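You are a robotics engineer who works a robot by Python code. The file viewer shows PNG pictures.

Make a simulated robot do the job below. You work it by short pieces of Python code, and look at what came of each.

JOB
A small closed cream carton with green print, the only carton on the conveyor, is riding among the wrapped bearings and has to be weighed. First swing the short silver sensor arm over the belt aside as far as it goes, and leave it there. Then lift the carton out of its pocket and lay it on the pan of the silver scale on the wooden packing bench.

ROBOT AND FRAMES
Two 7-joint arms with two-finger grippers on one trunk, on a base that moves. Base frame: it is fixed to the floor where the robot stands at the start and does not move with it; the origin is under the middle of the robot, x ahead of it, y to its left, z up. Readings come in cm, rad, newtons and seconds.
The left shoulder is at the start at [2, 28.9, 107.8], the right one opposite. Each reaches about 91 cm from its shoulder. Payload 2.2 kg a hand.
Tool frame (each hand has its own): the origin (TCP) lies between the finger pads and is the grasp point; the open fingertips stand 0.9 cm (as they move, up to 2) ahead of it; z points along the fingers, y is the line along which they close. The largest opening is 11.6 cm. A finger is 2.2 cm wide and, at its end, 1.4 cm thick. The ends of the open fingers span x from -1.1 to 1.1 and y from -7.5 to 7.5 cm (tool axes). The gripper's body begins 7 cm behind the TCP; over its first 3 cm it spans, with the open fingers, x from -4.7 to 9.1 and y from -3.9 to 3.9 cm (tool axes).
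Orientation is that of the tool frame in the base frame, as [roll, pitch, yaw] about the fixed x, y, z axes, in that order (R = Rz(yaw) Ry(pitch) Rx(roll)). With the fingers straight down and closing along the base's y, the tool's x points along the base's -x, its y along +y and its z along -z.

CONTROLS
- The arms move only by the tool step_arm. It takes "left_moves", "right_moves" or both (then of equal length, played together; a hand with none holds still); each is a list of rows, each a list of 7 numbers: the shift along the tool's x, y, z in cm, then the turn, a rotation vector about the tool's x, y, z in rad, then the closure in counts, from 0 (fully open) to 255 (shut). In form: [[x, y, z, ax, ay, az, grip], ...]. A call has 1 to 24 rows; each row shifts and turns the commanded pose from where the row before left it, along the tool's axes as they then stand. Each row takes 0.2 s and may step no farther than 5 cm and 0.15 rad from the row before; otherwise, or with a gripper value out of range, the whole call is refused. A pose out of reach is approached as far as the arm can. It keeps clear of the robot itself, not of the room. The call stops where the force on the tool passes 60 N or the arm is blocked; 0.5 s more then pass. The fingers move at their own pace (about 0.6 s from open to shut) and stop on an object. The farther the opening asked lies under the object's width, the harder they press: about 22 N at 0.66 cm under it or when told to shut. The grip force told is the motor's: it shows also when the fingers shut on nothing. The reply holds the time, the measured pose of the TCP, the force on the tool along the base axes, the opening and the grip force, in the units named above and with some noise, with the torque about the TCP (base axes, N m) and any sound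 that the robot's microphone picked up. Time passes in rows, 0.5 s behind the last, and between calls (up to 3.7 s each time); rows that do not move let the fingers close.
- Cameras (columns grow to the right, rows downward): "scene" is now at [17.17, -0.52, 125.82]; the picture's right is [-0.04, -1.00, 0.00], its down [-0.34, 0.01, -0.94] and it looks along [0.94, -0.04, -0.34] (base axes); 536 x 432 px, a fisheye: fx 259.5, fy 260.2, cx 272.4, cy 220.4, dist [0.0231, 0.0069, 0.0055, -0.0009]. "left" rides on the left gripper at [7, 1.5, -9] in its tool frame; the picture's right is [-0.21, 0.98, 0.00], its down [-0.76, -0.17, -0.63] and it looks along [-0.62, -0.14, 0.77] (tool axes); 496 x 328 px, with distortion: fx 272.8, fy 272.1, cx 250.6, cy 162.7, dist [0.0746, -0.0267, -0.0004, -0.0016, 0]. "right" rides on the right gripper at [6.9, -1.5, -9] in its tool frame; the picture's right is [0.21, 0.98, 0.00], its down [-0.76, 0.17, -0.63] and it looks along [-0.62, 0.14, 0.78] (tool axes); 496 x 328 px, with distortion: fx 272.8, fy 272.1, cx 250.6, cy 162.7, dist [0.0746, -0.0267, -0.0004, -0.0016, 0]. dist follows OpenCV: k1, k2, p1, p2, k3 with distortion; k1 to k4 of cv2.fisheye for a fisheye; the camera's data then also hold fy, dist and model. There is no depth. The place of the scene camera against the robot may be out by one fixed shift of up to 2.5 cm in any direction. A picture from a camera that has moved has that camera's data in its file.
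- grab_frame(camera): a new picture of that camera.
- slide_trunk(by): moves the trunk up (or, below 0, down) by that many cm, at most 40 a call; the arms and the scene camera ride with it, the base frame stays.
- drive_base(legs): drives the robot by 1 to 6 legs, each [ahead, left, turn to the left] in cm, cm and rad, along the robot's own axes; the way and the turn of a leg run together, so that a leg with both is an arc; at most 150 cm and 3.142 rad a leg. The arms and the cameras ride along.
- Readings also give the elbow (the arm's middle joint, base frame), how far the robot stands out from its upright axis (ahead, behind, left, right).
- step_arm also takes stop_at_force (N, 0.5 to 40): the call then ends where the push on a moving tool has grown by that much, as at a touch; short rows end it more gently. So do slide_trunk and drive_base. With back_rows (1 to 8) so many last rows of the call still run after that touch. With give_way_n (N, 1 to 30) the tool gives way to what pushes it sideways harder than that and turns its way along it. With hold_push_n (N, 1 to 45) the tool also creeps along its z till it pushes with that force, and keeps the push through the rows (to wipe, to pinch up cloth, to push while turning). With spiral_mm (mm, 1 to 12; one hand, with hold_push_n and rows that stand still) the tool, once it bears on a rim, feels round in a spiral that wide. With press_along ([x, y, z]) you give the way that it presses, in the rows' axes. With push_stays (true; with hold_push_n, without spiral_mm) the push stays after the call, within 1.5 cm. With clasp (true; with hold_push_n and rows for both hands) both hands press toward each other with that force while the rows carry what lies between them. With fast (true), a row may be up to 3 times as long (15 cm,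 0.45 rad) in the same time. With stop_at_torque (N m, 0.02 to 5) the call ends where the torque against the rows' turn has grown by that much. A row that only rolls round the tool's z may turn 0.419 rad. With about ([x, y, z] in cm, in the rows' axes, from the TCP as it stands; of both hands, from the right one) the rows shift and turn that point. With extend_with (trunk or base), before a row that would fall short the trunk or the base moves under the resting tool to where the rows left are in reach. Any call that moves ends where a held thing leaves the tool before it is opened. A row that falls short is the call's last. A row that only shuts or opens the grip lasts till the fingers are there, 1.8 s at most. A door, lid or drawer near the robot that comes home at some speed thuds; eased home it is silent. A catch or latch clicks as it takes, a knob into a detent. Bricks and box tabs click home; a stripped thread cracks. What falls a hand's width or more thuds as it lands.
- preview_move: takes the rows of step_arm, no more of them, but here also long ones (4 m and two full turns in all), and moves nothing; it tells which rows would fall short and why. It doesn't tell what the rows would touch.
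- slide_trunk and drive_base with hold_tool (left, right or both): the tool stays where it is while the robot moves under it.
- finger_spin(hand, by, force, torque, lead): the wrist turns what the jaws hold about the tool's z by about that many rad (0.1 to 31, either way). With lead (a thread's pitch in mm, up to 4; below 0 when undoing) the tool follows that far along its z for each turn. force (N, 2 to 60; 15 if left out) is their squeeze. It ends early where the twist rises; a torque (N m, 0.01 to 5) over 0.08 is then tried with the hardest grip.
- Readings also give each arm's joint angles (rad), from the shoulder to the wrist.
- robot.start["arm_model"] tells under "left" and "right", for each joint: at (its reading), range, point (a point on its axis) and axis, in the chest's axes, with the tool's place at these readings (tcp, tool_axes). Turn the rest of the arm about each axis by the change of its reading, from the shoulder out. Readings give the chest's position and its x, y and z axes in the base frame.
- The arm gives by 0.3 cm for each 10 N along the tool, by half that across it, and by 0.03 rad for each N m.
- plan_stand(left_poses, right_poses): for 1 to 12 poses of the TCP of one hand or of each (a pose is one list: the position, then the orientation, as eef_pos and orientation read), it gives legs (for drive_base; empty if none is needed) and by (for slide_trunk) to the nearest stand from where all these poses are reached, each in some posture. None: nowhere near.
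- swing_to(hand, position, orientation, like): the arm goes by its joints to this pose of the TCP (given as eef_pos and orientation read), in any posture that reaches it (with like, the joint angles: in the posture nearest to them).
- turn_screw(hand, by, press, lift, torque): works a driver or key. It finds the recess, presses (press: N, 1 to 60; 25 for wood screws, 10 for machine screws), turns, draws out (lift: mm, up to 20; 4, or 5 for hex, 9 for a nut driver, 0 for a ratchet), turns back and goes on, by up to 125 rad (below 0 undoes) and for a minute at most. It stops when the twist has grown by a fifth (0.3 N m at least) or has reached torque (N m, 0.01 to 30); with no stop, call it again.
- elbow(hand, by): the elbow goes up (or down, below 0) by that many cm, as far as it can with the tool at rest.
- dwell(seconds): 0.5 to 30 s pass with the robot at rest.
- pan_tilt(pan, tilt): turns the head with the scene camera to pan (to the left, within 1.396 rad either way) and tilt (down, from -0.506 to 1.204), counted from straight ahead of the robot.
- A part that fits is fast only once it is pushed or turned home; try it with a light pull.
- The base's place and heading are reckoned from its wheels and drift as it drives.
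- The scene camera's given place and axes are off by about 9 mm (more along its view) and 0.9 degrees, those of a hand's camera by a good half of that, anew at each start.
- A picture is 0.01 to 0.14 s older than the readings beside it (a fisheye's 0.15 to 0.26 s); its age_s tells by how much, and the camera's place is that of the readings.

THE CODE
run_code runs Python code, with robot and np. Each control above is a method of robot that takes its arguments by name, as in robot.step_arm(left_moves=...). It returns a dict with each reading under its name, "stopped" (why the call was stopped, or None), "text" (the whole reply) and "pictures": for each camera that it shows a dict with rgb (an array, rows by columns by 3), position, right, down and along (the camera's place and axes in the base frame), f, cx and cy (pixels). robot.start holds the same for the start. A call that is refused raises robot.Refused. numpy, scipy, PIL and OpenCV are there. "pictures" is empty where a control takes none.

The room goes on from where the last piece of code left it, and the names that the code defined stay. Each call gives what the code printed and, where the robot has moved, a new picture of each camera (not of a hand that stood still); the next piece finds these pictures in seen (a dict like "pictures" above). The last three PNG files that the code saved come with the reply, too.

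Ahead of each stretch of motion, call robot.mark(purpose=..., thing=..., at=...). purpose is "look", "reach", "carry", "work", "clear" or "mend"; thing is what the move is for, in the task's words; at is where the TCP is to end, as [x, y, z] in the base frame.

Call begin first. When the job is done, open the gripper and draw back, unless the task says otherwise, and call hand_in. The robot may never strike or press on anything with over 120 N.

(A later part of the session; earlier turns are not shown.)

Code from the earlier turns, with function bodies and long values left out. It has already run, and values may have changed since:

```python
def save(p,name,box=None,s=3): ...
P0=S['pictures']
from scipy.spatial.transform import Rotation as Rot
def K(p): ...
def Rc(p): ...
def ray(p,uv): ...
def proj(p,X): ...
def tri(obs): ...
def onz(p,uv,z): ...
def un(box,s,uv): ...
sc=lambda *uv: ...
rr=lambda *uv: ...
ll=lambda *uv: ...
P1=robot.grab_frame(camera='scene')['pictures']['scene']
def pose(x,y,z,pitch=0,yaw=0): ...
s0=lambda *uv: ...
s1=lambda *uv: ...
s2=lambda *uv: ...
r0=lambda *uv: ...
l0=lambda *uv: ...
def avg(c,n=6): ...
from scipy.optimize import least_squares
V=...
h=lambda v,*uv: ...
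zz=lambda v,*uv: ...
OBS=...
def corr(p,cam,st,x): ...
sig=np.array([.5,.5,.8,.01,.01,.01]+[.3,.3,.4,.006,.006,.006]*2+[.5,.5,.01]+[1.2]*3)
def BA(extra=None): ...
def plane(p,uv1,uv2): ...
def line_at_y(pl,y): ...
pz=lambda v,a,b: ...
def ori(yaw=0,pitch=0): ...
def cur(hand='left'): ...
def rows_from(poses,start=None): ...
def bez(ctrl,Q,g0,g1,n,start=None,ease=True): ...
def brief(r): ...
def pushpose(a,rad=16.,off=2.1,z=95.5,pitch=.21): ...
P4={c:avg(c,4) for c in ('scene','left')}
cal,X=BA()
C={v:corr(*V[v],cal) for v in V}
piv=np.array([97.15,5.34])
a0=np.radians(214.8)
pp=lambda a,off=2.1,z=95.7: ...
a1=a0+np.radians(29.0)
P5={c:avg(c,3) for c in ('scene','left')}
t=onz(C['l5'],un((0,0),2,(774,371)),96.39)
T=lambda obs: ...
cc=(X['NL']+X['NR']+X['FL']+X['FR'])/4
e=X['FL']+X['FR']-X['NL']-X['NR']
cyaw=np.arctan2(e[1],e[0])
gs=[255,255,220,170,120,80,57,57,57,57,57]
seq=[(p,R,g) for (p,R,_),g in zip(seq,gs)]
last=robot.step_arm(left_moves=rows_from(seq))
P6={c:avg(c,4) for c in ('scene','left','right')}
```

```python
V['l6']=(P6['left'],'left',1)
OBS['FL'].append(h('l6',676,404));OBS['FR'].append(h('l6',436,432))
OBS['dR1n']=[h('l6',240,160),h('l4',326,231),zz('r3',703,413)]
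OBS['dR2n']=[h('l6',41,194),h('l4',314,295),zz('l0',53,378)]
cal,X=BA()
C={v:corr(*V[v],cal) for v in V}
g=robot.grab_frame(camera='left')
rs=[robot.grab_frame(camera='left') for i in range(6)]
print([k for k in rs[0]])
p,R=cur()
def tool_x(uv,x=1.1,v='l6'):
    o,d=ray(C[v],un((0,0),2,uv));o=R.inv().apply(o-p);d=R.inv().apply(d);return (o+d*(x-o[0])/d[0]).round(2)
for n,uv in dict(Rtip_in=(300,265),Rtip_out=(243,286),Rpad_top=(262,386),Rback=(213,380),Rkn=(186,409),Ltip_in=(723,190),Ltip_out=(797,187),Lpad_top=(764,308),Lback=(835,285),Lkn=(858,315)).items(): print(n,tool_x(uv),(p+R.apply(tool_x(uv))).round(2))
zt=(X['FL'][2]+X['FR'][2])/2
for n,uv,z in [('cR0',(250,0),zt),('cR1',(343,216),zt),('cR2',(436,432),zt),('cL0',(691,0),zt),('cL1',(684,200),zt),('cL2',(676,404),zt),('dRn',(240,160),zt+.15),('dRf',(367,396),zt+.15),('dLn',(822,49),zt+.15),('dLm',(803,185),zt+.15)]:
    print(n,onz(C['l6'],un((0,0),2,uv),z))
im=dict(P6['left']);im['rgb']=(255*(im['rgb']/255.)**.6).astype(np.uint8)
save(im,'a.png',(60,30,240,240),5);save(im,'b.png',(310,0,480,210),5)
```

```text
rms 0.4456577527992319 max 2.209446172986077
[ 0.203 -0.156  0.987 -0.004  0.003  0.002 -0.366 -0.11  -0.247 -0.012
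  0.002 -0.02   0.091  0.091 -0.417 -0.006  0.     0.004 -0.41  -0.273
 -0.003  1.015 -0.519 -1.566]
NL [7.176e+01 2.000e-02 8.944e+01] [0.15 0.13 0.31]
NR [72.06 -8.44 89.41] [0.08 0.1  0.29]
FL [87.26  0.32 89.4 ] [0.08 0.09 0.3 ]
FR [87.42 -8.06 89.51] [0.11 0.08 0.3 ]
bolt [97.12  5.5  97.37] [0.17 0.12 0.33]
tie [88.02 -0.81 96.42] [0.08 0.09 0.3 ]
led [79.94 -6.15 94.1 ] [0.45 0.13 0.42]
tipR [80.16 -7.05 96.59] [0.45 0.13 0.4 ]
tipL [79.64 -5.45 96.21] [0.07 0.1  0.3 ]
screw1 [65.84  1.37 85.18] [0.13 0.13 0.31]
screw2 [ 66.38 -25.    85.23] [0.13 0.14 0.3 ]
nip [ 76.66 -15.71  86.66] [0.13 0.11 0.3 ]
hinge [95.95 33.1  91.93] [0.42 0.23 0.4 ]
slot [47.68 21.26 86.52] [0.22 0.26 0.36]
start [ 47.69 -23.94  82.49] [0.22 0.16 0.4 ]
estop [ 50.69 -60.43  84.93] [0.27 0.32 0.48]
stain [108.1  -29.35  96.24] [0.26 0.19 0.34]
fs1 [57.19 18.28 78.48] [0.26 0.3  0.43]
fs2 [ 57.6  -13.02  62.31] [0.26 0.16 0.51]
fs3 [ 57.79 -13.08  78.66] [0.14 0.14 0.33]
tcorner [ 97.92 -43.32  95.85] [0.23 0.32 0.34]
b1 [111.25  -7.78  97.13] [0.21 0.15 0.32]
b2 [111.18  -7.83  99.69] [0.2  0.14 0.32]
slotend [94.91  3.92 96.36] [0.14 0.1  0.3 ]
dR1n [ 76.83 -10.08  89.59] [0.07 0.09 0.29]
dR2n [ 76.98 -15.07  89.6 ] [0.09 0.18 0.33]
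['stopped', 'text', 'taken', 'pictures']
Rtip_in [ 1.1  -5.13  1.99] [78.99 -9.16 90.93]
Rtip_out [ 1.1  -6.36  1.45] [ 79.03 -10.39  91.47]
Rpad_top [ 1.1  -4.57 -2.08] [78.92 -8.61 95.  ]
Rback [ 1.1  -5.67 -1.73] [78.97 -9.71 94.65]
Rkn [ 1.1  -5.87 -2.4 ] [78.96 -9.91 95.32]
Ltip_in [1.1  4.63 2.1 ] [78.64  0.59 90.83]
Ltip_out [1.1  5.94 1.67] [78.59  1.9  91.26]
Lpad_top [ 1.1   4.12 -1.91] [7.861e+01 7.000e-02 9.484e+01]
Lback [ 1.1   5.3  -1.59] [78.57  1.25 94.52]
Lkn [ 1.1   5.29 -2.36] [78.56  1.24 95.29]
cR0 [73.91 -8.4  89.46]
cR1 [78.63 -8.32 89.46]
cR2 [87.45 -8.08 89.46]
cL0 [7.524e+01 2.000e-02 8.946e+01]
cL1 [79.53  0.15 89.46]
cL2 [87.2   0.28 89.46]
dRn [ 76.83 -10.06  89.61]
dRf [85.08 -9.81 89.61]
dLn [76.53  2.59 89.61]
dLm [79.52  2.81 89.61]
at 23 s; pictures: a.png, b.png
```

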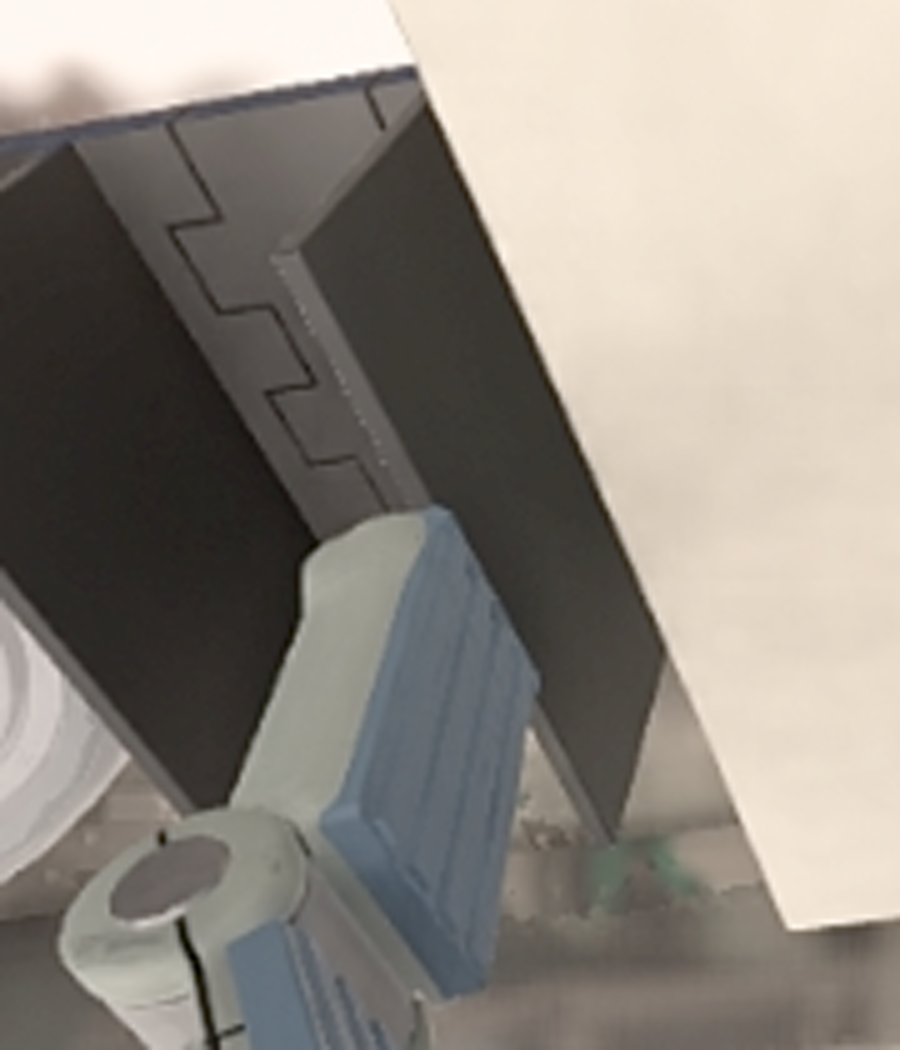

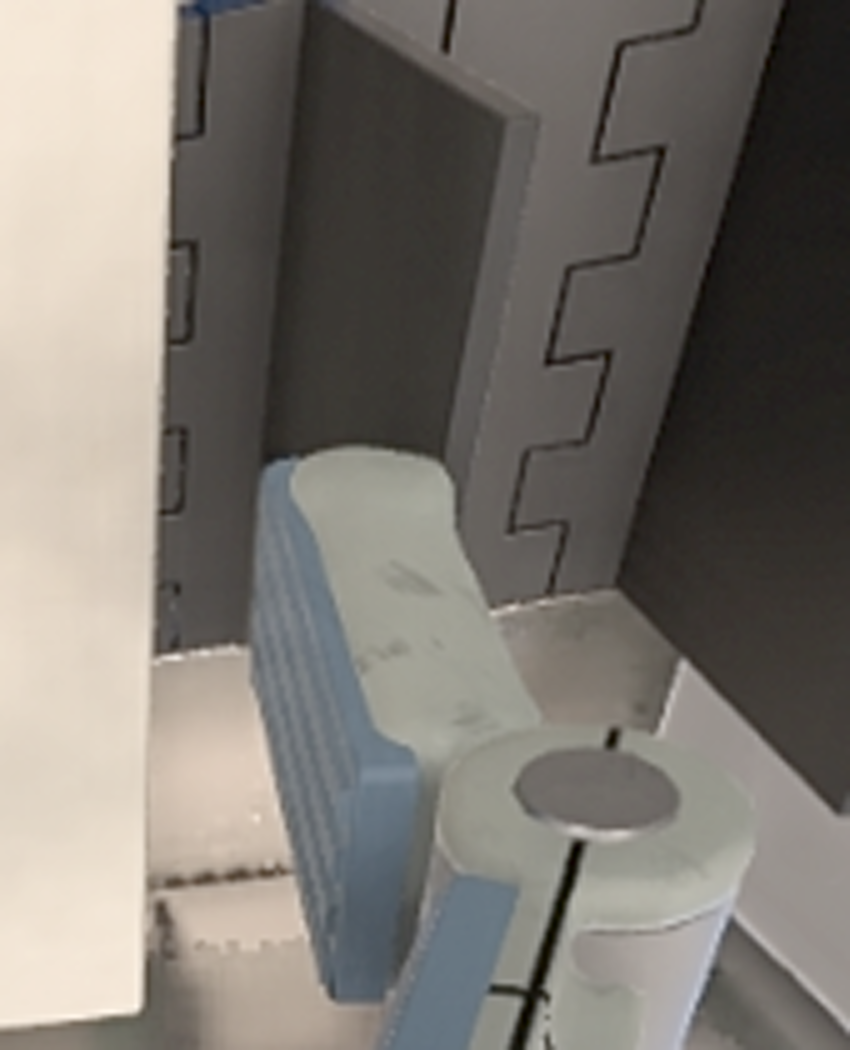

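```python
ua=lambda *uv:un((60,30),5,uv);ub=lambda *uv:un((310,0),5,uv)
FO=[(-1,1,0,ua(447,510)),(-1,-1,0,ua(540,682)),(-1,1,1,ua(355,822)),(-1,-1,1,ua(487,985)),(1,1,0,ub(260,472)),(1,-1,0,ub(250,660)),(1,1,1,ub(360,772)),(1,-1,1,ub(330,995)),(-1,1,2,ua(170,878)),(1,1,2,ub(597,792))]
p6,R6=cur()
names=list(OBS)
def fpt(f,sy,sx,k): return np.array([sx*(f[0] if k<2 else f[7]),sy*f[1+2*k],f[2+2*k]])
def res(x):
    f=x[24:32];Cc={v:corr(*V[v],x) for v in V};XX=x[32:].reshape(-1,3);out=[x[:24]/sig]
    for n,Xi in zip(names,XX):
        for v,uv in OBS[n]: out.append((proj(Cc[v],Xi)[0]-uv)/.8)
    for sy,sx,k,uv in FO: out.append((proj(Cc['l6'],p6+R6.apply(fpt(f,sy,sx,k)))[0]-uv)/1.)
    return np.concatenate(out)
s=least_squares(res,np.r_[cal,[1,4.8,1.7,4.3,-2,5.5,-2.4,1.2],np.array([X[n] for n in names]).ravel()],loss='soft_l1',x_scale='jac')
cal=s.x[:24];print(cal.round(3));print('finger',s.x[24:32].round(2),s.fun[-20:].round(1))
X=dict(zip(names,s.x[32:].reshape(-1,3)));C={v:corr(*V[v],cal) for v in V}
for n in ('NL','NR','FL','FR','dR1n'): print(n,X[n].round(2))
zt=np.mean([X[n][2] for n in ('NL','NR','FL','FR')]);zd=X['dR1n'][2]
for n,uv,z in [('cR0',ua(390,0),zt),('cR1',ua(560,390),zt),('cR2',ua(789,930),zt),('cL0',ub(178,0),zt),('cL1',ub(160,500),zt),('cL2',ub(142,1012),zt),('dRn',ua(300,250),zd),('dRm',ua(430,497),zd),('dRf',ua(617,840),zd),('dLn',ub(505,122),zd),('dLm',ub(445,455),zd)]:
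    w=onz(C['l6'],uv,z);print(n,w,R6.inv().apply(w-p6).round(2))
p,R=p6,R6
for n,uv in dict(Rtip_in=(300,265),Rtip_out=(241,290),Ltip_in=(723,190),Ltip_out=(801,194)).items(): print(n,tool_x(uv,1.0))
```

```text
[ 0.348 -0.185  0.979 -0.002  0.007  0.005 -0.044  0.231 -0.674 -0.011
 -0.004 -0.015  0.157  0.118 -0.932 -0.008 -0.     0.008 -0.198 -0.118
 -0.003  0.692 -0.112 -1.147]
finger [ 1.06  4.92  1.57  4.34 -2.52  5.43 -3.11  1.19] [ 0.7  0.1 -0.1 -1.4  0.6 -2.8 -1.1 -0.   0.6 -0.3  0.1  2.6 -0.3  0.6
  0.5  0.5  0.   0.2 -0.  -0.2]
NL [71.88  0.25 89.85]
NR [72.12 -8.24 89.84]
FL [87.41  0.51 89.88]
FR [87.56 -7.91 89.93]
dR1n [76.88 -9.9  89.98]
cR0 [74.99 -8.15 89.88] [ 5.08 -3.97  2.99]
cR1 [78.68 -8.09 89.88] [ 1.39 -4.05  3.04]
cR2 [87.56 -7.95 89.88] [-7.49 -4.23  3.16]
cL0 [75.31  0.33 89.88] [4.45 4.49 3.01]
cL1 [79.64  0.43 89.88] [0.12 4.43 3.06]
cL2 [87.42  0.52 89.88] [-7.66  4.24  3.16]
dRn [76.86 -9.89 89.98] [ 3.27 -5.78  2.91]
dRm [79.64 -9.87 89.98] [ 0.49 -5.86  2.95]
dRf [85.21 -9.7  89.98] [-5.08 -5.89  3.02]
dLn [76.65  2.93 89.98] [3.01 7.04 2.93]
dLm [79.57  3.01 89.98] [0.09 7.01 2.96]
Rtip_in [ 1.   -4.97  1.62]
Rtip_out [ 1.   -6.21  0.92]
Ltip_in [1.   4.9  1.61]
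Ltip_out [1.   6.18 0.87]
at 23 s; pictures: none, as the robot has not moved
```

```python
last=robot.step_arm(left_moves=[[0.05,.2,.35,0,0,.009,65],[0.05,.15,.35,0,0,.007,65],[0,.07,.2,0,0,.003,65]])
brief(last)
P7={c:avg(c,4) for c in ('left',)}
im=dict(P7['left']);im['rgb']=(255*(im['rgb']/255.)**.6).astype(np.uint8)
save(im,'a.png',(60,30,240,240),5);save(im,'b.png',(310,20,480,230),5)
```

```text
stopped None
t 24.4
left_eef_pos [79.67, -3.33, 92.1]
left_orientation [3.141, 0.01, -3.119]
left_ft_force [0.5, -0.3, -0.6]
left_moment [0.02, 0.02, -0.03]
left_opening 8.48
left_gripper_force 0.1
left_elbow [53.58, 3.96, 134.06]
left_joint angles [2.452, -0.028, -0.087, 1.642, 0.101, -0.803, 0.295]
chest position [17.65, -11.41, 107.73]
at 24 s; pictures: scene, left, a.png, b.png
```

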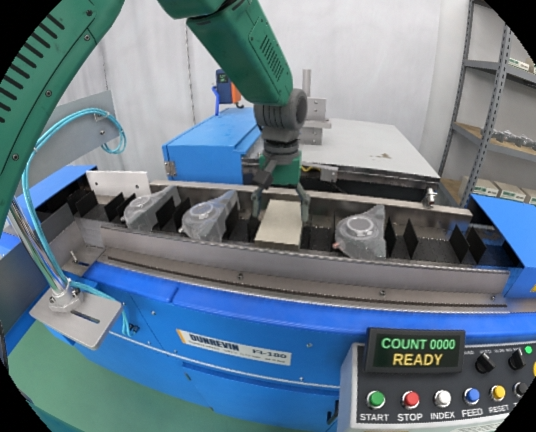

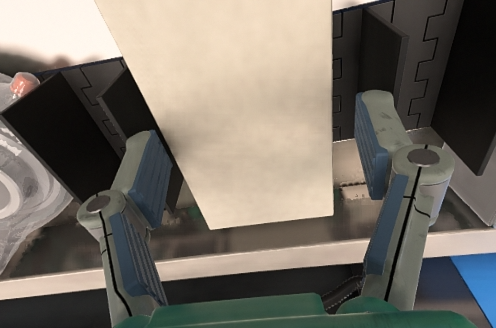

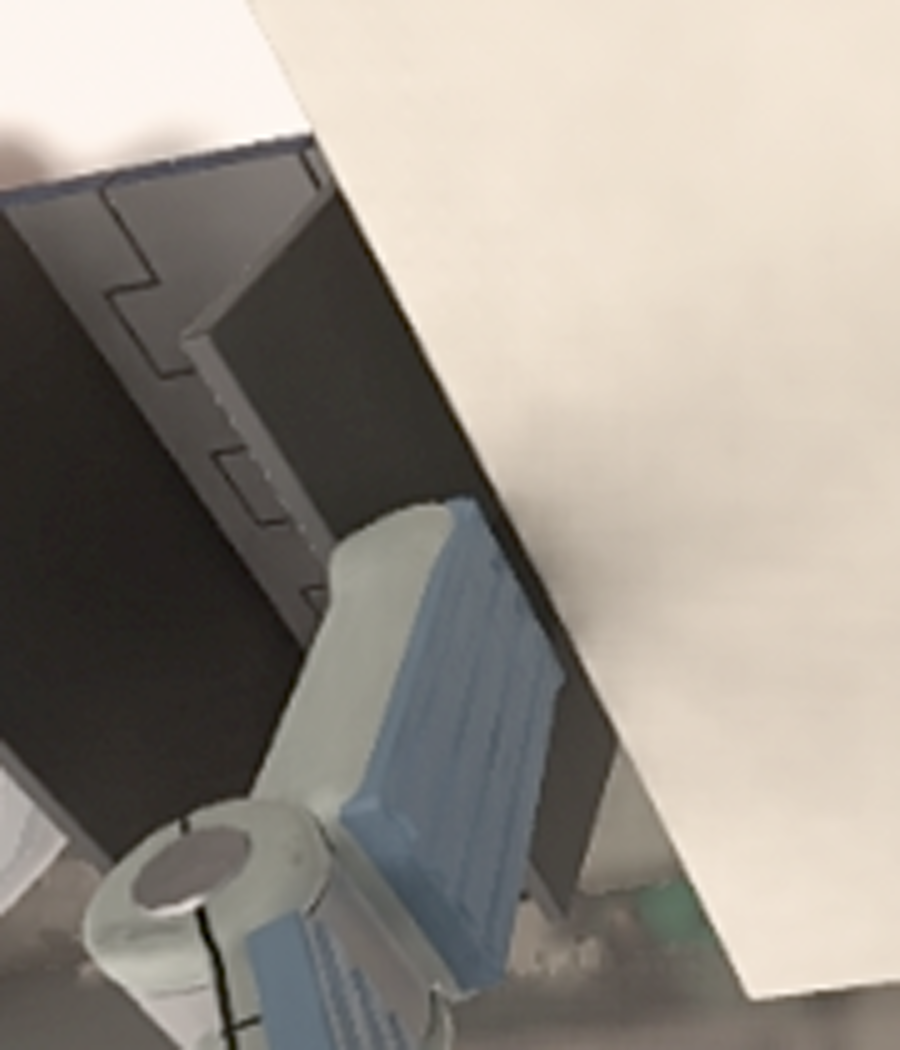

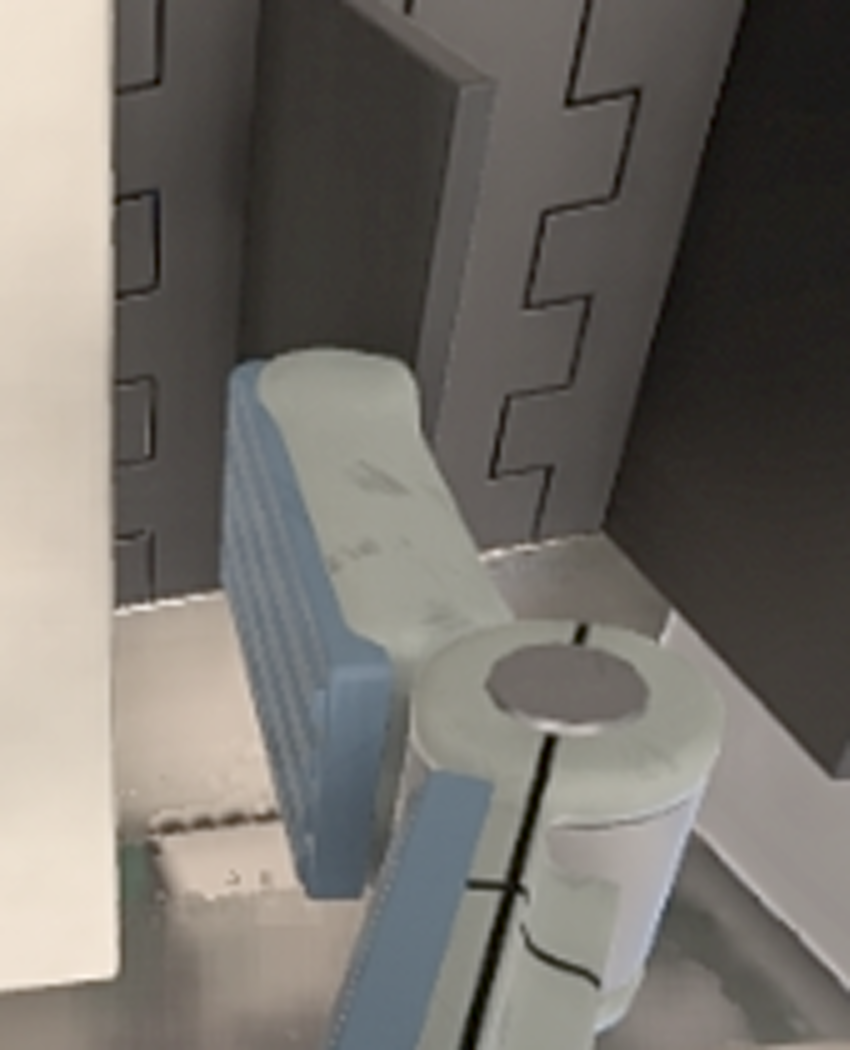

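```python
C['l7']=corr(P7['left'],'left',1,cal)
# tool pose from the averaged camera pose
Rtc=R6.inv()*Rot.from_matrix(Rc(P6['left']));ptc=R6.inv().apply(P6['left']['position']-p6)
R=Rot.from_matrix(Rc(P7['left']))*Rtc.inv();p=P7['left']['position']-R.apply(ptc);print(p,R.as_euler('xyz'))
ub7=lambda *uv:un((310,20),5,uv)
for n,uv,z in [('cR0',ua(247,0),zt),('cR1',ua(500,505),zt),('cR2',ua(749,999),zt),('cL0',ub7(113,0),zt),('cL1',ub7(114,500),zt),('cL2',ub7(119,975),zt),('dRn',ua(210,332),zd),('dRm',ua(337,540),zd),('dRf',ua(570,915),zd),('dLn',ub7(460,85),zd),('dLm',ub7(417,370),zd)]:
    w=onz(C['l7'],uv,z);print(n,w,R.inv().apply(w-p).round(2))
for n,uv in dict(Rin=ua(473,500),Rout=ua(329,565),Lin=ub7(230,372),Lout=ub7(416,380)).items():
    o,d=ray(C['l7'],uv);o=R.inv().apply(o-p);d=R.inv().apply(d);print(n,(o+d*(1.05-o[0])/d[0]).round(2))
```

```text
[79.76714939 -3.39167547 92.20806546] [ 3.14113993  0.00987675 -3.11757031]
cR0 [74.5  -8.27 89.88] [ 5.41 -4.75  2.27]
cR1 [79.3  -8.24 89.88] [ 0.61 -4.84  2.32]
cR2 [87.88 -8.07 89.88] [-7.97 -4.87  2.4 ]
cL0 [75.66  0.37 89.88] [4.04 3.86 2.29]
cL1 [80.18  0.45 89.88] [-0.48  3.83  2.33]
cL2 [87.68  0.57 89.88] [-7.98  3.77  2.41]
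dRn [ 77.01 -10.02  89.98] [ 2.94 -6.56  2.2 ]
dRm [ 79.37 -10.    89.98] [ 0.58 -6.6   2.22]
dRf [85.55 -9.84 89.98] [-5.6  -6.59  2.28]
dLn [76.77  3.   89.98] [2.86 6.46 2.2 ]
dLm [79.22  3.06 89.98] [0.41 6.46 2.23]
Rin [ 1.05 -4.75  1.72]
Rout [ 1.05 -5.94  0.95]
Lin [1.05 4.69 1.67]
Lout [1.05 5.93 0.98]
at 24 s; pictures: none, as the robot has not moved
```

```python
rows=[[0,-.12,.1,0,0,0,65],[0,-.07,.15,0,0,0,65]]+[[0,0,.25,0,0,0,65]]*4+[[0,-.012,.3,0,0,0,65]]*5
last=robot.step_arm(left_moves=rows,stop_at_force=6)
brief(last)
P8={c:avg(c,3) for c in ('left','scene')}
save(P8['left'],'a.png',None,2);save(P8['scene'],'b.png',(225,140,355,270),8)
```

```text
stopped stopped in row 11 (left hand): the force on the tool changed by as much as was asked; the commanded pose now lies on the row's line, as far along as the tool got
t 27.0
left_eef_pos [79.74, -3.64, 89.84]
left_orientation [3.139, 0.008, -3.119]
left_ft_force [0.3, -2.5, 0.9]
left_moment [-0.04, -0.02, 0.01]
left_opening 8.54
left_gripper_force 1.0
left_elbow [54.72, 3.36, 132.85]
left_joint angles [2.412, -0.03, -0.082, 1.644, 0.105, -0.763, 0.298]
chest position [17.72, -11.48, 107.68]
at 27 s; pictures: scene, left, a.png, b.png
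```

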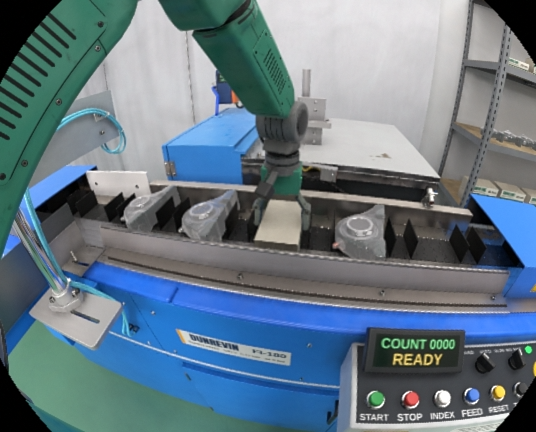

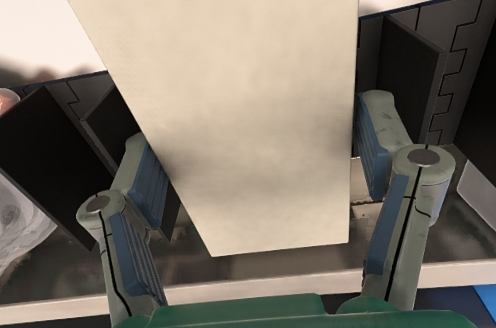

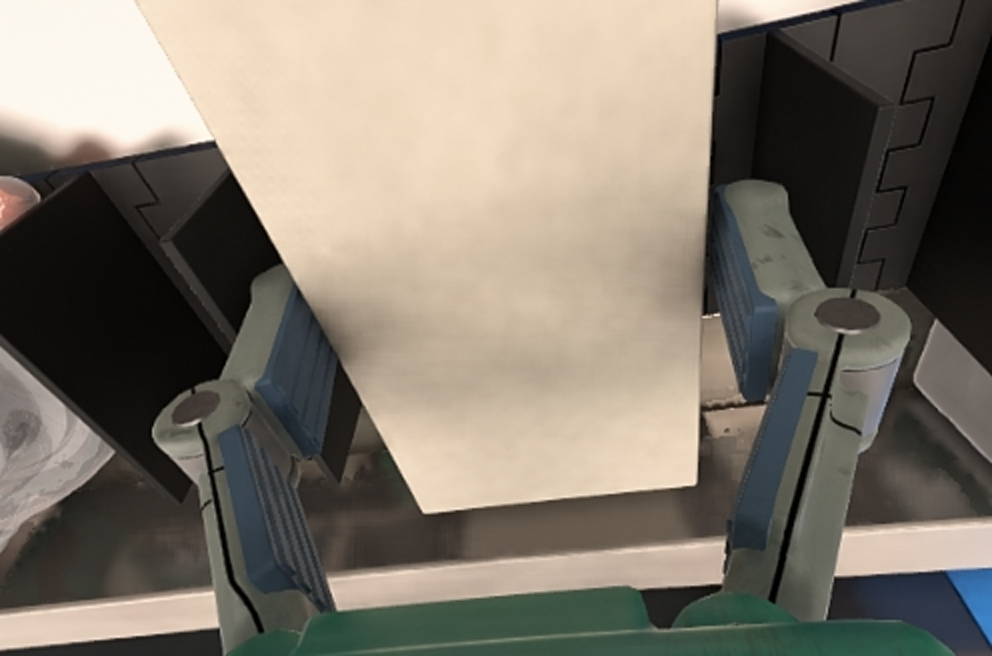

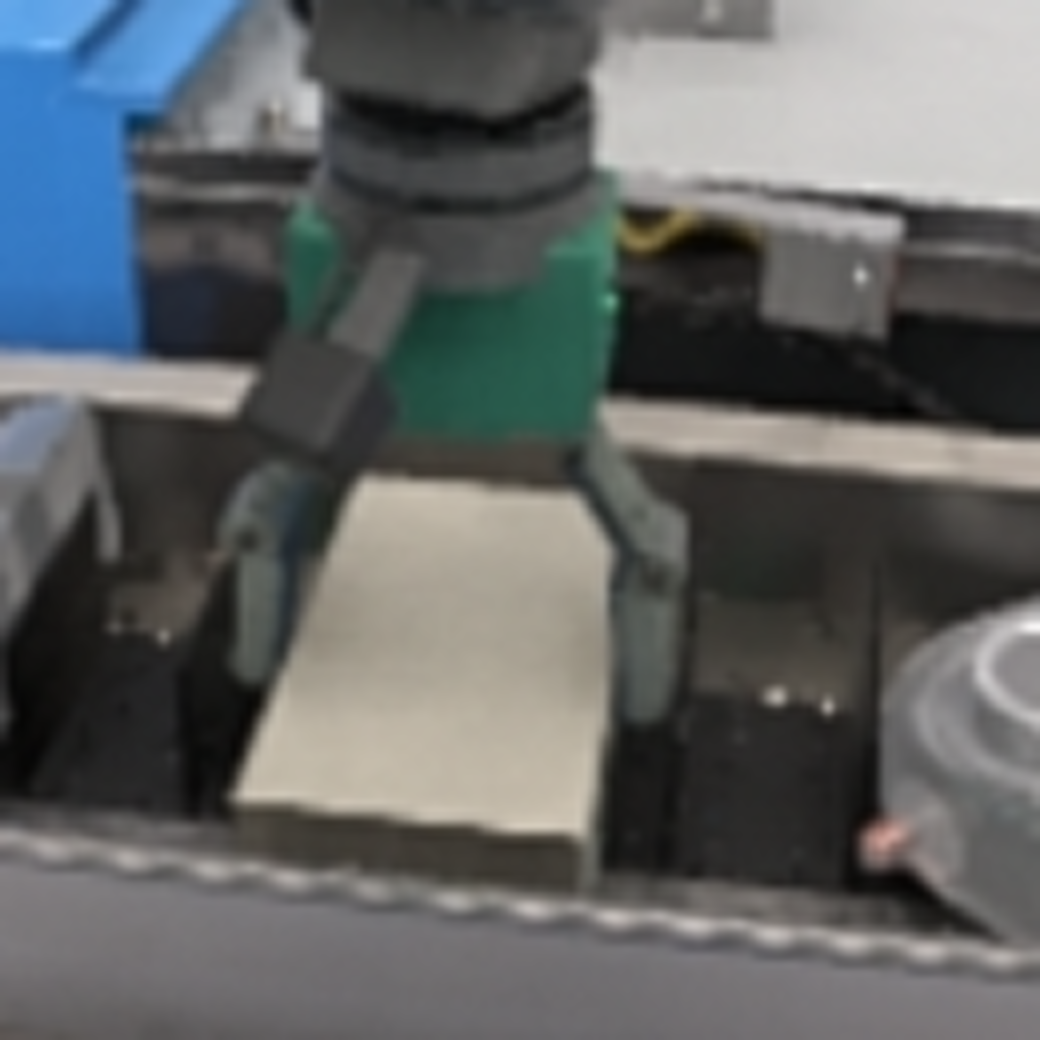

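```python
last=robot.step_arm(left_moves=[[0,0,0,0,0,0,110]])
brief(last)
zg=last['left_eef_pos'][2]
if last['left_gripper_force']>12 and last['left_opening']>7.3:
    robot.mark(purpose="carry",thing="cream carton with green print",at=[79,-3.6,100])
    last=robot.step_arm(left_moves=[[0,0,-d,0,0,0,110] for d in (.3,.6,1,1.4,1.8,2,2)]+[[.5,0,-1.2,0,0,0,110]])
    print(last['text'])
P9={c:avg(c,3) for c in ('left','scene')}
save(P9['left'],'a.png',None,2);save(P9['scene'],'b.png',(215,110,365,260),7)
```

```text
stopped None
t 27.8
left_eef_pos [79.73, -3.66, 89.88]
left_orientation [3.139, 0.008, -3.119]
left_ft_force [-1.6, -4.3, 0.1]
left_moment [0.11, 0.0, -0.03]
left_opening 8.23
left_gripper_force 21.7
left_elbow [54.55, 3.94, 133.12]
left_joint angles [2.414, -0.03, -0.082, 1.644, 0.105, -0.763, 0.297]
chest position [17.72, -11.5, 107.69]
t: 29.9
left_eef_pos: [79.13, -3.72, 100.18]
left_orientation: [3.139, 0.008, -3.119]
left_ft_force: [0.2, -0.2, -9.5]
left_moment: [0.01, 0.05, 0.02]
left_opening: 8.23
left_gripper_force: 21.4
left_joint angles: [2.587, -0.044, -0.089, 1.6, 0.094, -0.981, 0.309]
left_elbow: [50.03, 4.99, 136.77]
right_eef_pos: [50.02, -45.64, 122.91]
right_orientation: [-3.14, -0.002, 2.751]
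right_ft_force: [-0.3, 0.1, -0.8]
right_moment: [0.0, -0.05, -0.03]
right_opening: 11.44
right_gripper_force: 0.1
right_joint angles: [2.965, 0.106, 0.393, 1.513, -0.166, -1.503, 0.384]
right_elbow: [15.6, -44.95, 142.87]
left joints allow a turn about the tool's z of: [4.014, -1.396]
trunk travel left (down, up): [-22.1, 26.9]
robot x, y, heading: [17.31, -11.62, -0.389]
stands out: [59.1, 30.4, 36.3, 38.2]
chest position: [17.74, -11.39, 107.66]
chest axes: [[0.9247, -0.3807, -0.0044], [0.3807, 0.9247, -0.0008], [0.0043, -0.001, 1.0]]
head pan, tilt: [0.6, 0.599]
at 30 s; pictures: scene, left, a.png, b.png
```

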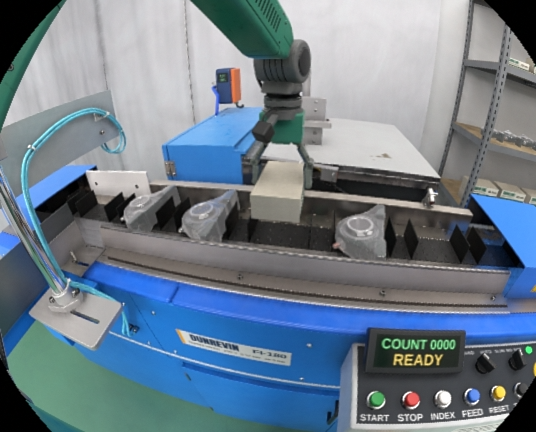

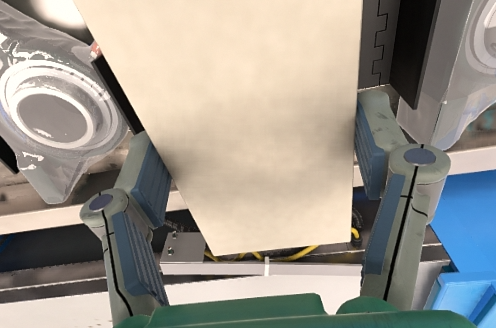

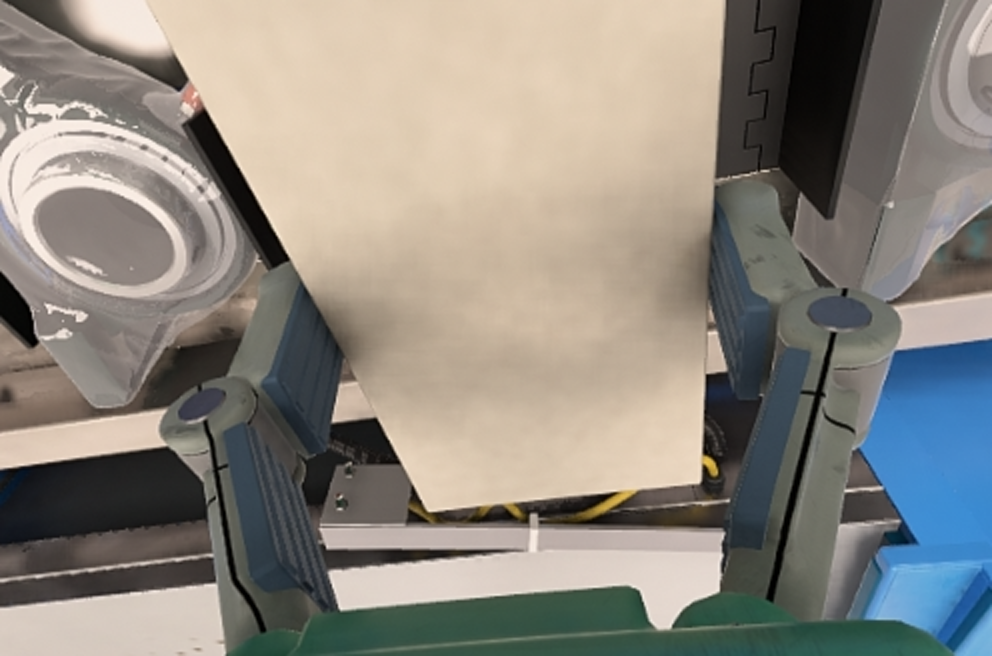

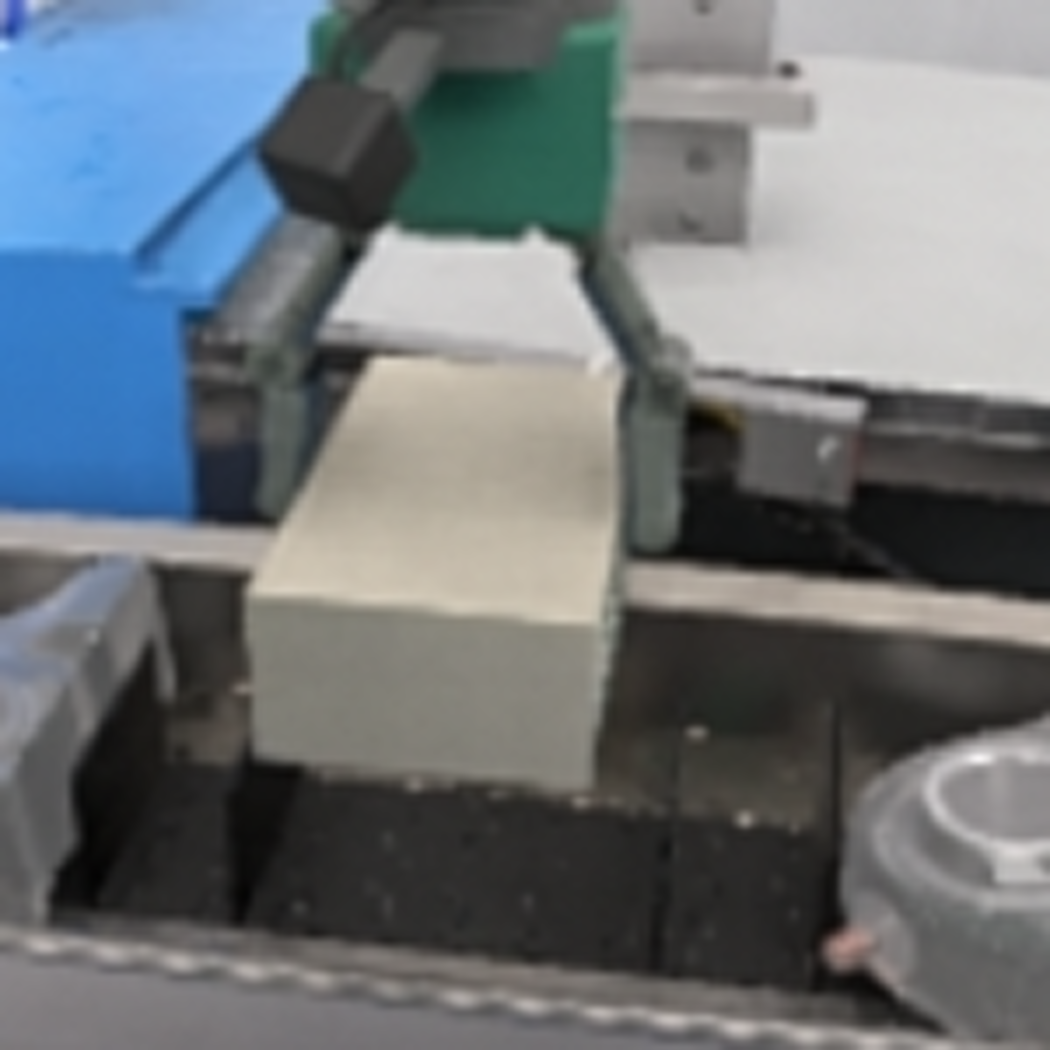

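```python
save(P0['scene'],'a.png',(476,180,536,330),7)
save(P1,'b.png',(195,150,285,290),7)
T=lambda obs:tri([(C[v],uv) for v,uv in obs])
print('bench corner',T([h('s0',1025,420),h('s1',411,333)]))
print('cover',T([h('s0',1020,503),h('s1',393,408)]),T([h('s0',914,521),h('s1',287,470)]))
for z in (86,88,90,92,94):
    print(z,'edge',onz(C['s1'],un((200,120),6,(28,284)),z),onz(C['s1'],un((200,120),6,(1138,380)),z),'scale foot',onz(C['s1'],un((200,120),6,(570,293)),z),onz(C['s1'],un((200,120),6,(765,310)),z))
```

```text
bench corner (array([ 127.96, -161.54,   88.34]), [[-0.1, 0.5], [-0.1, -0.5]])
cover (array([ 68.61, -79.84,  94.03]), [[-0.1, 0.5], [-0.1, -0.4]]) (array([ 67.96, -54.17,  93.54]), [[-0.2, 1.1], [-0.2, -1.1]])
86 edge [ 133.68 -167.49   86.  ] [   2.   -177.46   86.  ] scale foot [  68.11 -186.29   86.  ] [  44.86 -188.21   86.  ]
88 edge [ 127.14 -159.31   88.  ] [   2.43 -168.74   88.  ] scale foot [  65.04 -177.11   88.  ] [  43.02 -178.93   88.  ]
90 edge [ 120.59 -151.12   90.  ] [   2.86 -160.03   90.  ] scale foot [  61.96 -167.93   90.  ] [  41.17 -169.65   90.  ]
92 edge [ 114.04 -142.93   92.  ] [   3.28 -151.32   92.  ] scale foot [  58.89 -158.75   92.  ] [  39.33 -160.36   92.  ]
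94 edge [ 107.49 -134.75   94.  ] [   3.71 -142.6    94.  ] scale foot [  55.81 -149.56   94.  ] [  37.49 -151.08   94.  ]
at 30 s; pictures: a.png, b.png
```

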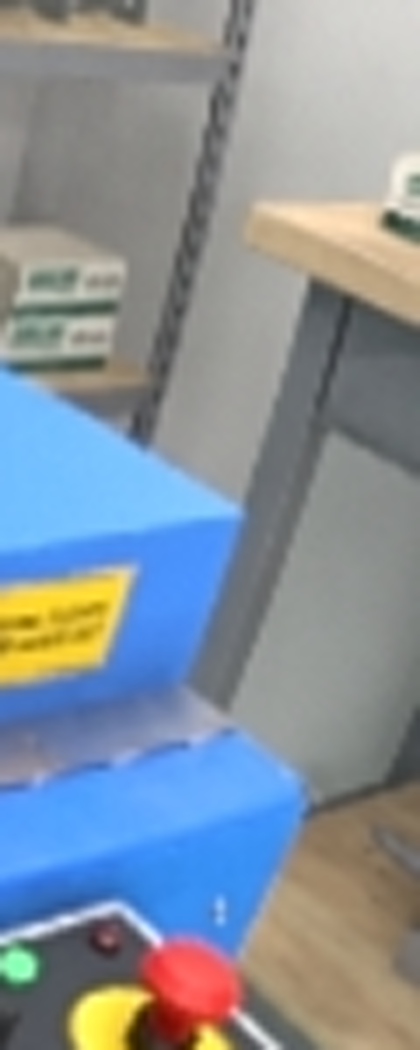

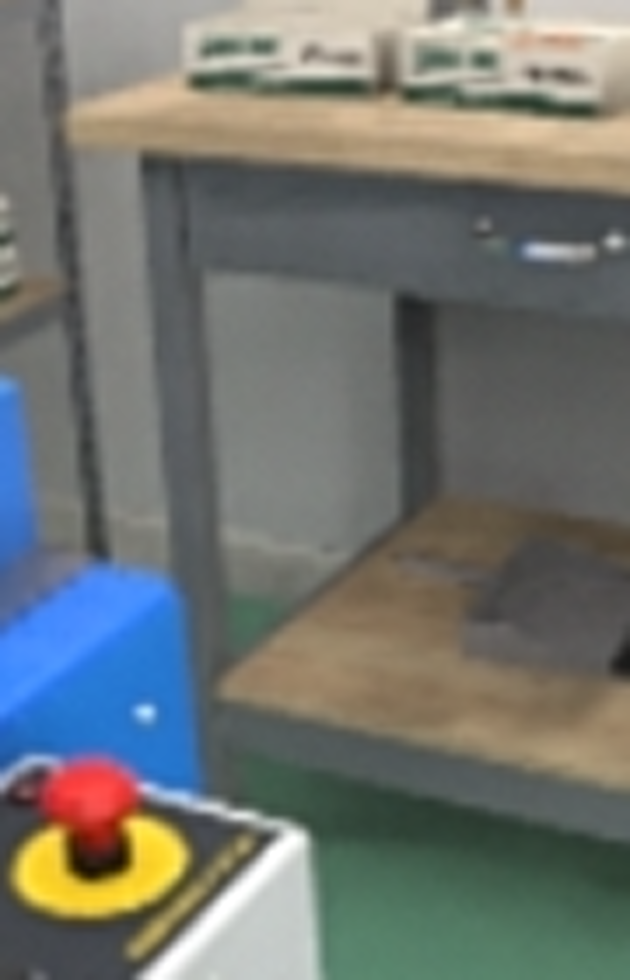

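```python
robot.mark(purpose="carry",thing="cream carton to the pan of the silver scale",at=[54,-185,100])
last=robot.step_arm(left_moves=rows_from(bez([[78,-4.5,107],[74.5,-8.5,109]],ori(-0.389,0),110,110,8)))
brief(last)
if not last['stopped'] and last['left_ft_force'][2]<-6:
    last=robot.drive_base(legs=[[6.8,-17.4,-1.1]])
    brief(last);print(last['robot x, y, heading'])
    last=robot.pan_tilt(pan=0.2,tilt=0.55)
P10={c:avg(c,4) for c in ('scene','left','right')}
save(P10['scene'],'a.png',None,2)
```

```text
stopped None
t 31.9
left_eef_pos [74.56, -8.4, 109.17]
left_orientation [-3.141, 0.005, 2.748]
left_ft_force [0.9, -0.8, -7.8]
left_moment [0.01, 0.01, -0.05]
left_opening 8.23
left_gripper_force 22.2
left_elbow [45.17, 6.43, 140.27]
left_joint angles [2.744, -0.044, 0.07, 1.562, 0.016, -1.171, 0.073]
chest position [17.71, -11.43, 107.66]
stopped None
t 35.2
left_eef_pos [37.63, -75.4, 108.99]
left_orientation [-3.141, 0.001, 1.667]
left_ft_force [0.3, 0.8, -8.2]
left_moment [-0.01, 0.0, -0.01]
left_opening 8.23
left_gripper_force 22.1
left_elbow [36.81, -42.52, 140.13]
left_joint angles [2.744, -0.045, 0.068, 1.562, 0.016, -1.173, 0.075]
chest position [8.31, -26.73, 107.67]
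[7.88, -26.48, -1.478]
at 36 s; pictures: scene, right, left, a.png
```

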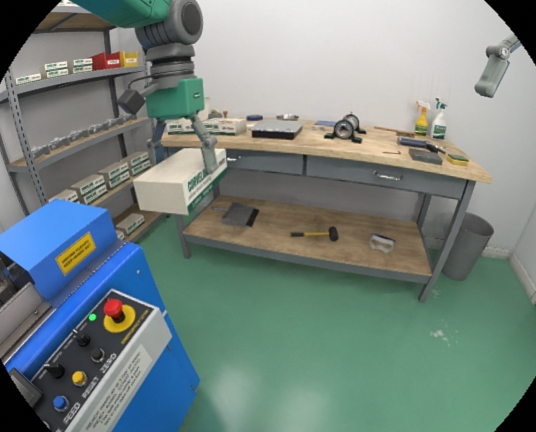

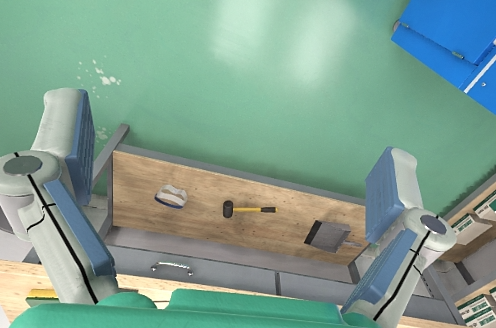

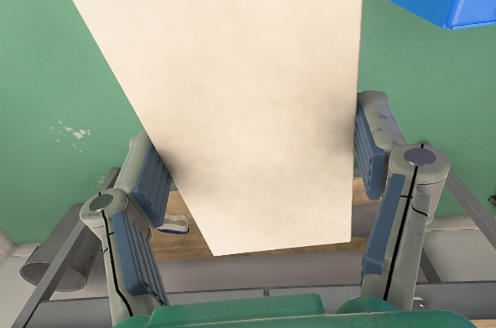

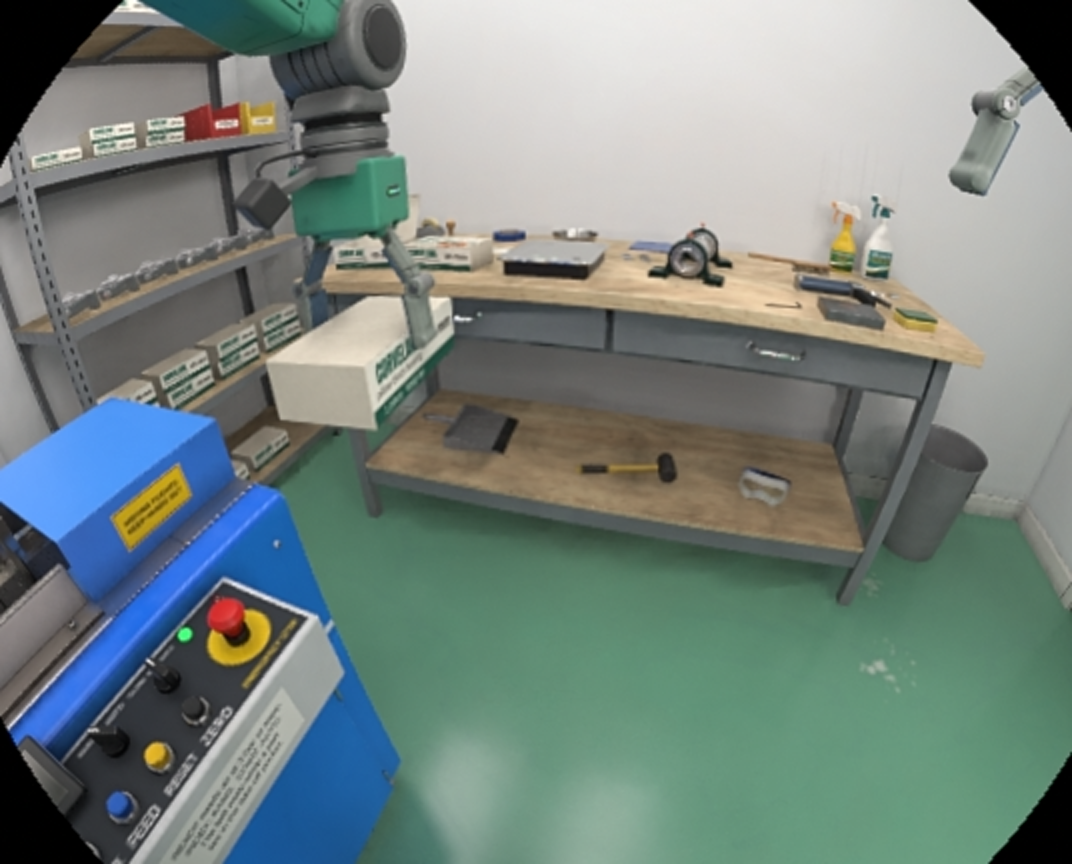

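```python
P10['scene']['hd']=last['robot x, y, heading'][2]
C['s10']=corr(P10['scene'],'scene',1,cal);C['r10']=corr(P10['right'],'right',1,cal);C['l10']=corr(P10['left'],'left',1,cal)
H=lambda *uv:un((0,0),2,uv)
print('feet',onz(C['s10'],H(375,517),0),onz(C['s10'],H(843,604),0),onz(C['r10'],(126,124),0))
print('drawer gap bottom',T([h('s10',608,350),('r10',(277,271)),h('s1',671,402)]))
print('shelf corner',T([h('s10',863,551),('r10',(114,150))]))
print('hammer',T([h('s10',667,467),('r10',(228,209)),h('s1',716,510)]))
for z in (86,88,90,92):
    print(z,'edge',onz(C['s10'],H(340,281),z),onz(C['s10'],H(984,357),z),'scale foot',onz(C['s10'],H(504,275),z),onz(C['s10'],H(588,279),z),'pan',[onz(C['s10'],H(*uv),z+5).tolist()[:2] for uv in [(503,259),(591,263),(606,244),(532,240)]])
save(P10['scene'],'a.png',(220,100,370,160),7)
```

```text
feet [ 113.36 -162.71   -0.  ] [ -53.1 -163.2    0. ] [ -49.58 -162.      0.  ]
drawer gap bottom (array([  31.61, -157.76,   75.93]), [[-2.8, -0.3], [-0.7, -0.9], [1.8, -0.3]])
shelf corner (array([ -44.86, -153.26,   32.15]), [[-0.9, -1.1], [-1.1, -1.5]])
hammer (array([  14.25, -177.73,   32.24]), [[-2.4, -0.1], [-0.4, -0.6], [1.7, -0.3]])
86 edge [ 114.87 -170.14   86.  ] [ -67.75 -169.54   86.  ] scale foot [  65.35 -182.3    86.  ] [  41.14 -184.34   86.  ] pan [[65.07, -181.13], [40.12, -182.82], [41.54, -213.86], [66.74, -213.15]]
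88 edge [ 109.11 -163.07   88.  ] [ -63.28 -162.5    88.  ] scale foot [  62.37 -174.55   88.  ] [  39.52 -176.48   88.  ] pan [[61.62, -172.2], [38.29, -173.78], [39.62, -202.79], [63.18, -202.13]]
90 edge [ 103.35 -156.     90.  ] [ -58.8  -155.47   90.  ] scale foot [  59.39 -166.8    90.  ] [  37.89 -168.62   90.  ] pan [[58.17, -163.26], [36.47, -164.73], [37.71, -191.73], [59.62, -191.11]]
92 edge [  97.6  -148.93   92.  ] [ -54.33 -148.43   92.  ] scale foot [  56.41 -159.05   92.  ] [  36.26 -160.75   92.  ] pan [[54.72, -154.33], [34.64, -155.69], [35.79, -180.66], [56.07, -180.09]]
at 36 s; pictures: a.png
```

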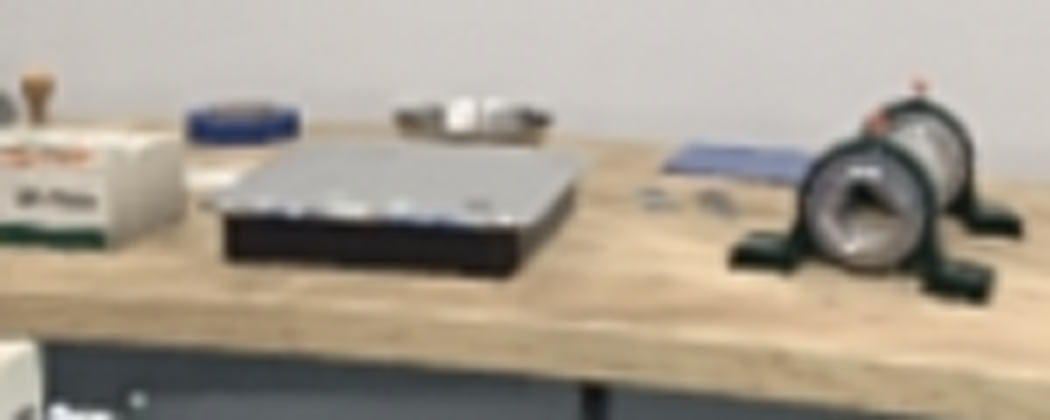

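```python
robot.mark(purpose="carry",thing="cream carton to the pan of the silver scale",at=[50,-184,99])
last=robot.drive_base(legs=[[93.5,4.2,0]])
brief(last);print(last['robot x, y, heading'])
P11={c:avg(c,4) for c in ('scene','left','right')}
save(P11['scene'],'a.png',None,2);save(P11['left'],'b.png',None,2);save(P11['right'],'c.png',None,2)
```

```text
stopped None
t 41.4
left_eef_pos [50.47, -168.51, 109.06]
left_orientation [-3.142, 0.003, 1.655]
left_ft_force [0.1, 1.1, -8.4]
left_moment [0.0, 0.0, 0.01]
left_opening 8.23
left_gripper_force 21.7
left_elbow [49.99, -135.53, 140.24]
left_joint angles [2.745, -0.045, 0.068, 1.564, 0.016, -1.173, 0.075]
chest position [21.73, -119.49, 107.62]
[21.51, -119.38, -1.486]
at 41 s; pictures: scene, right, left, a.png, b.png, c.png
```

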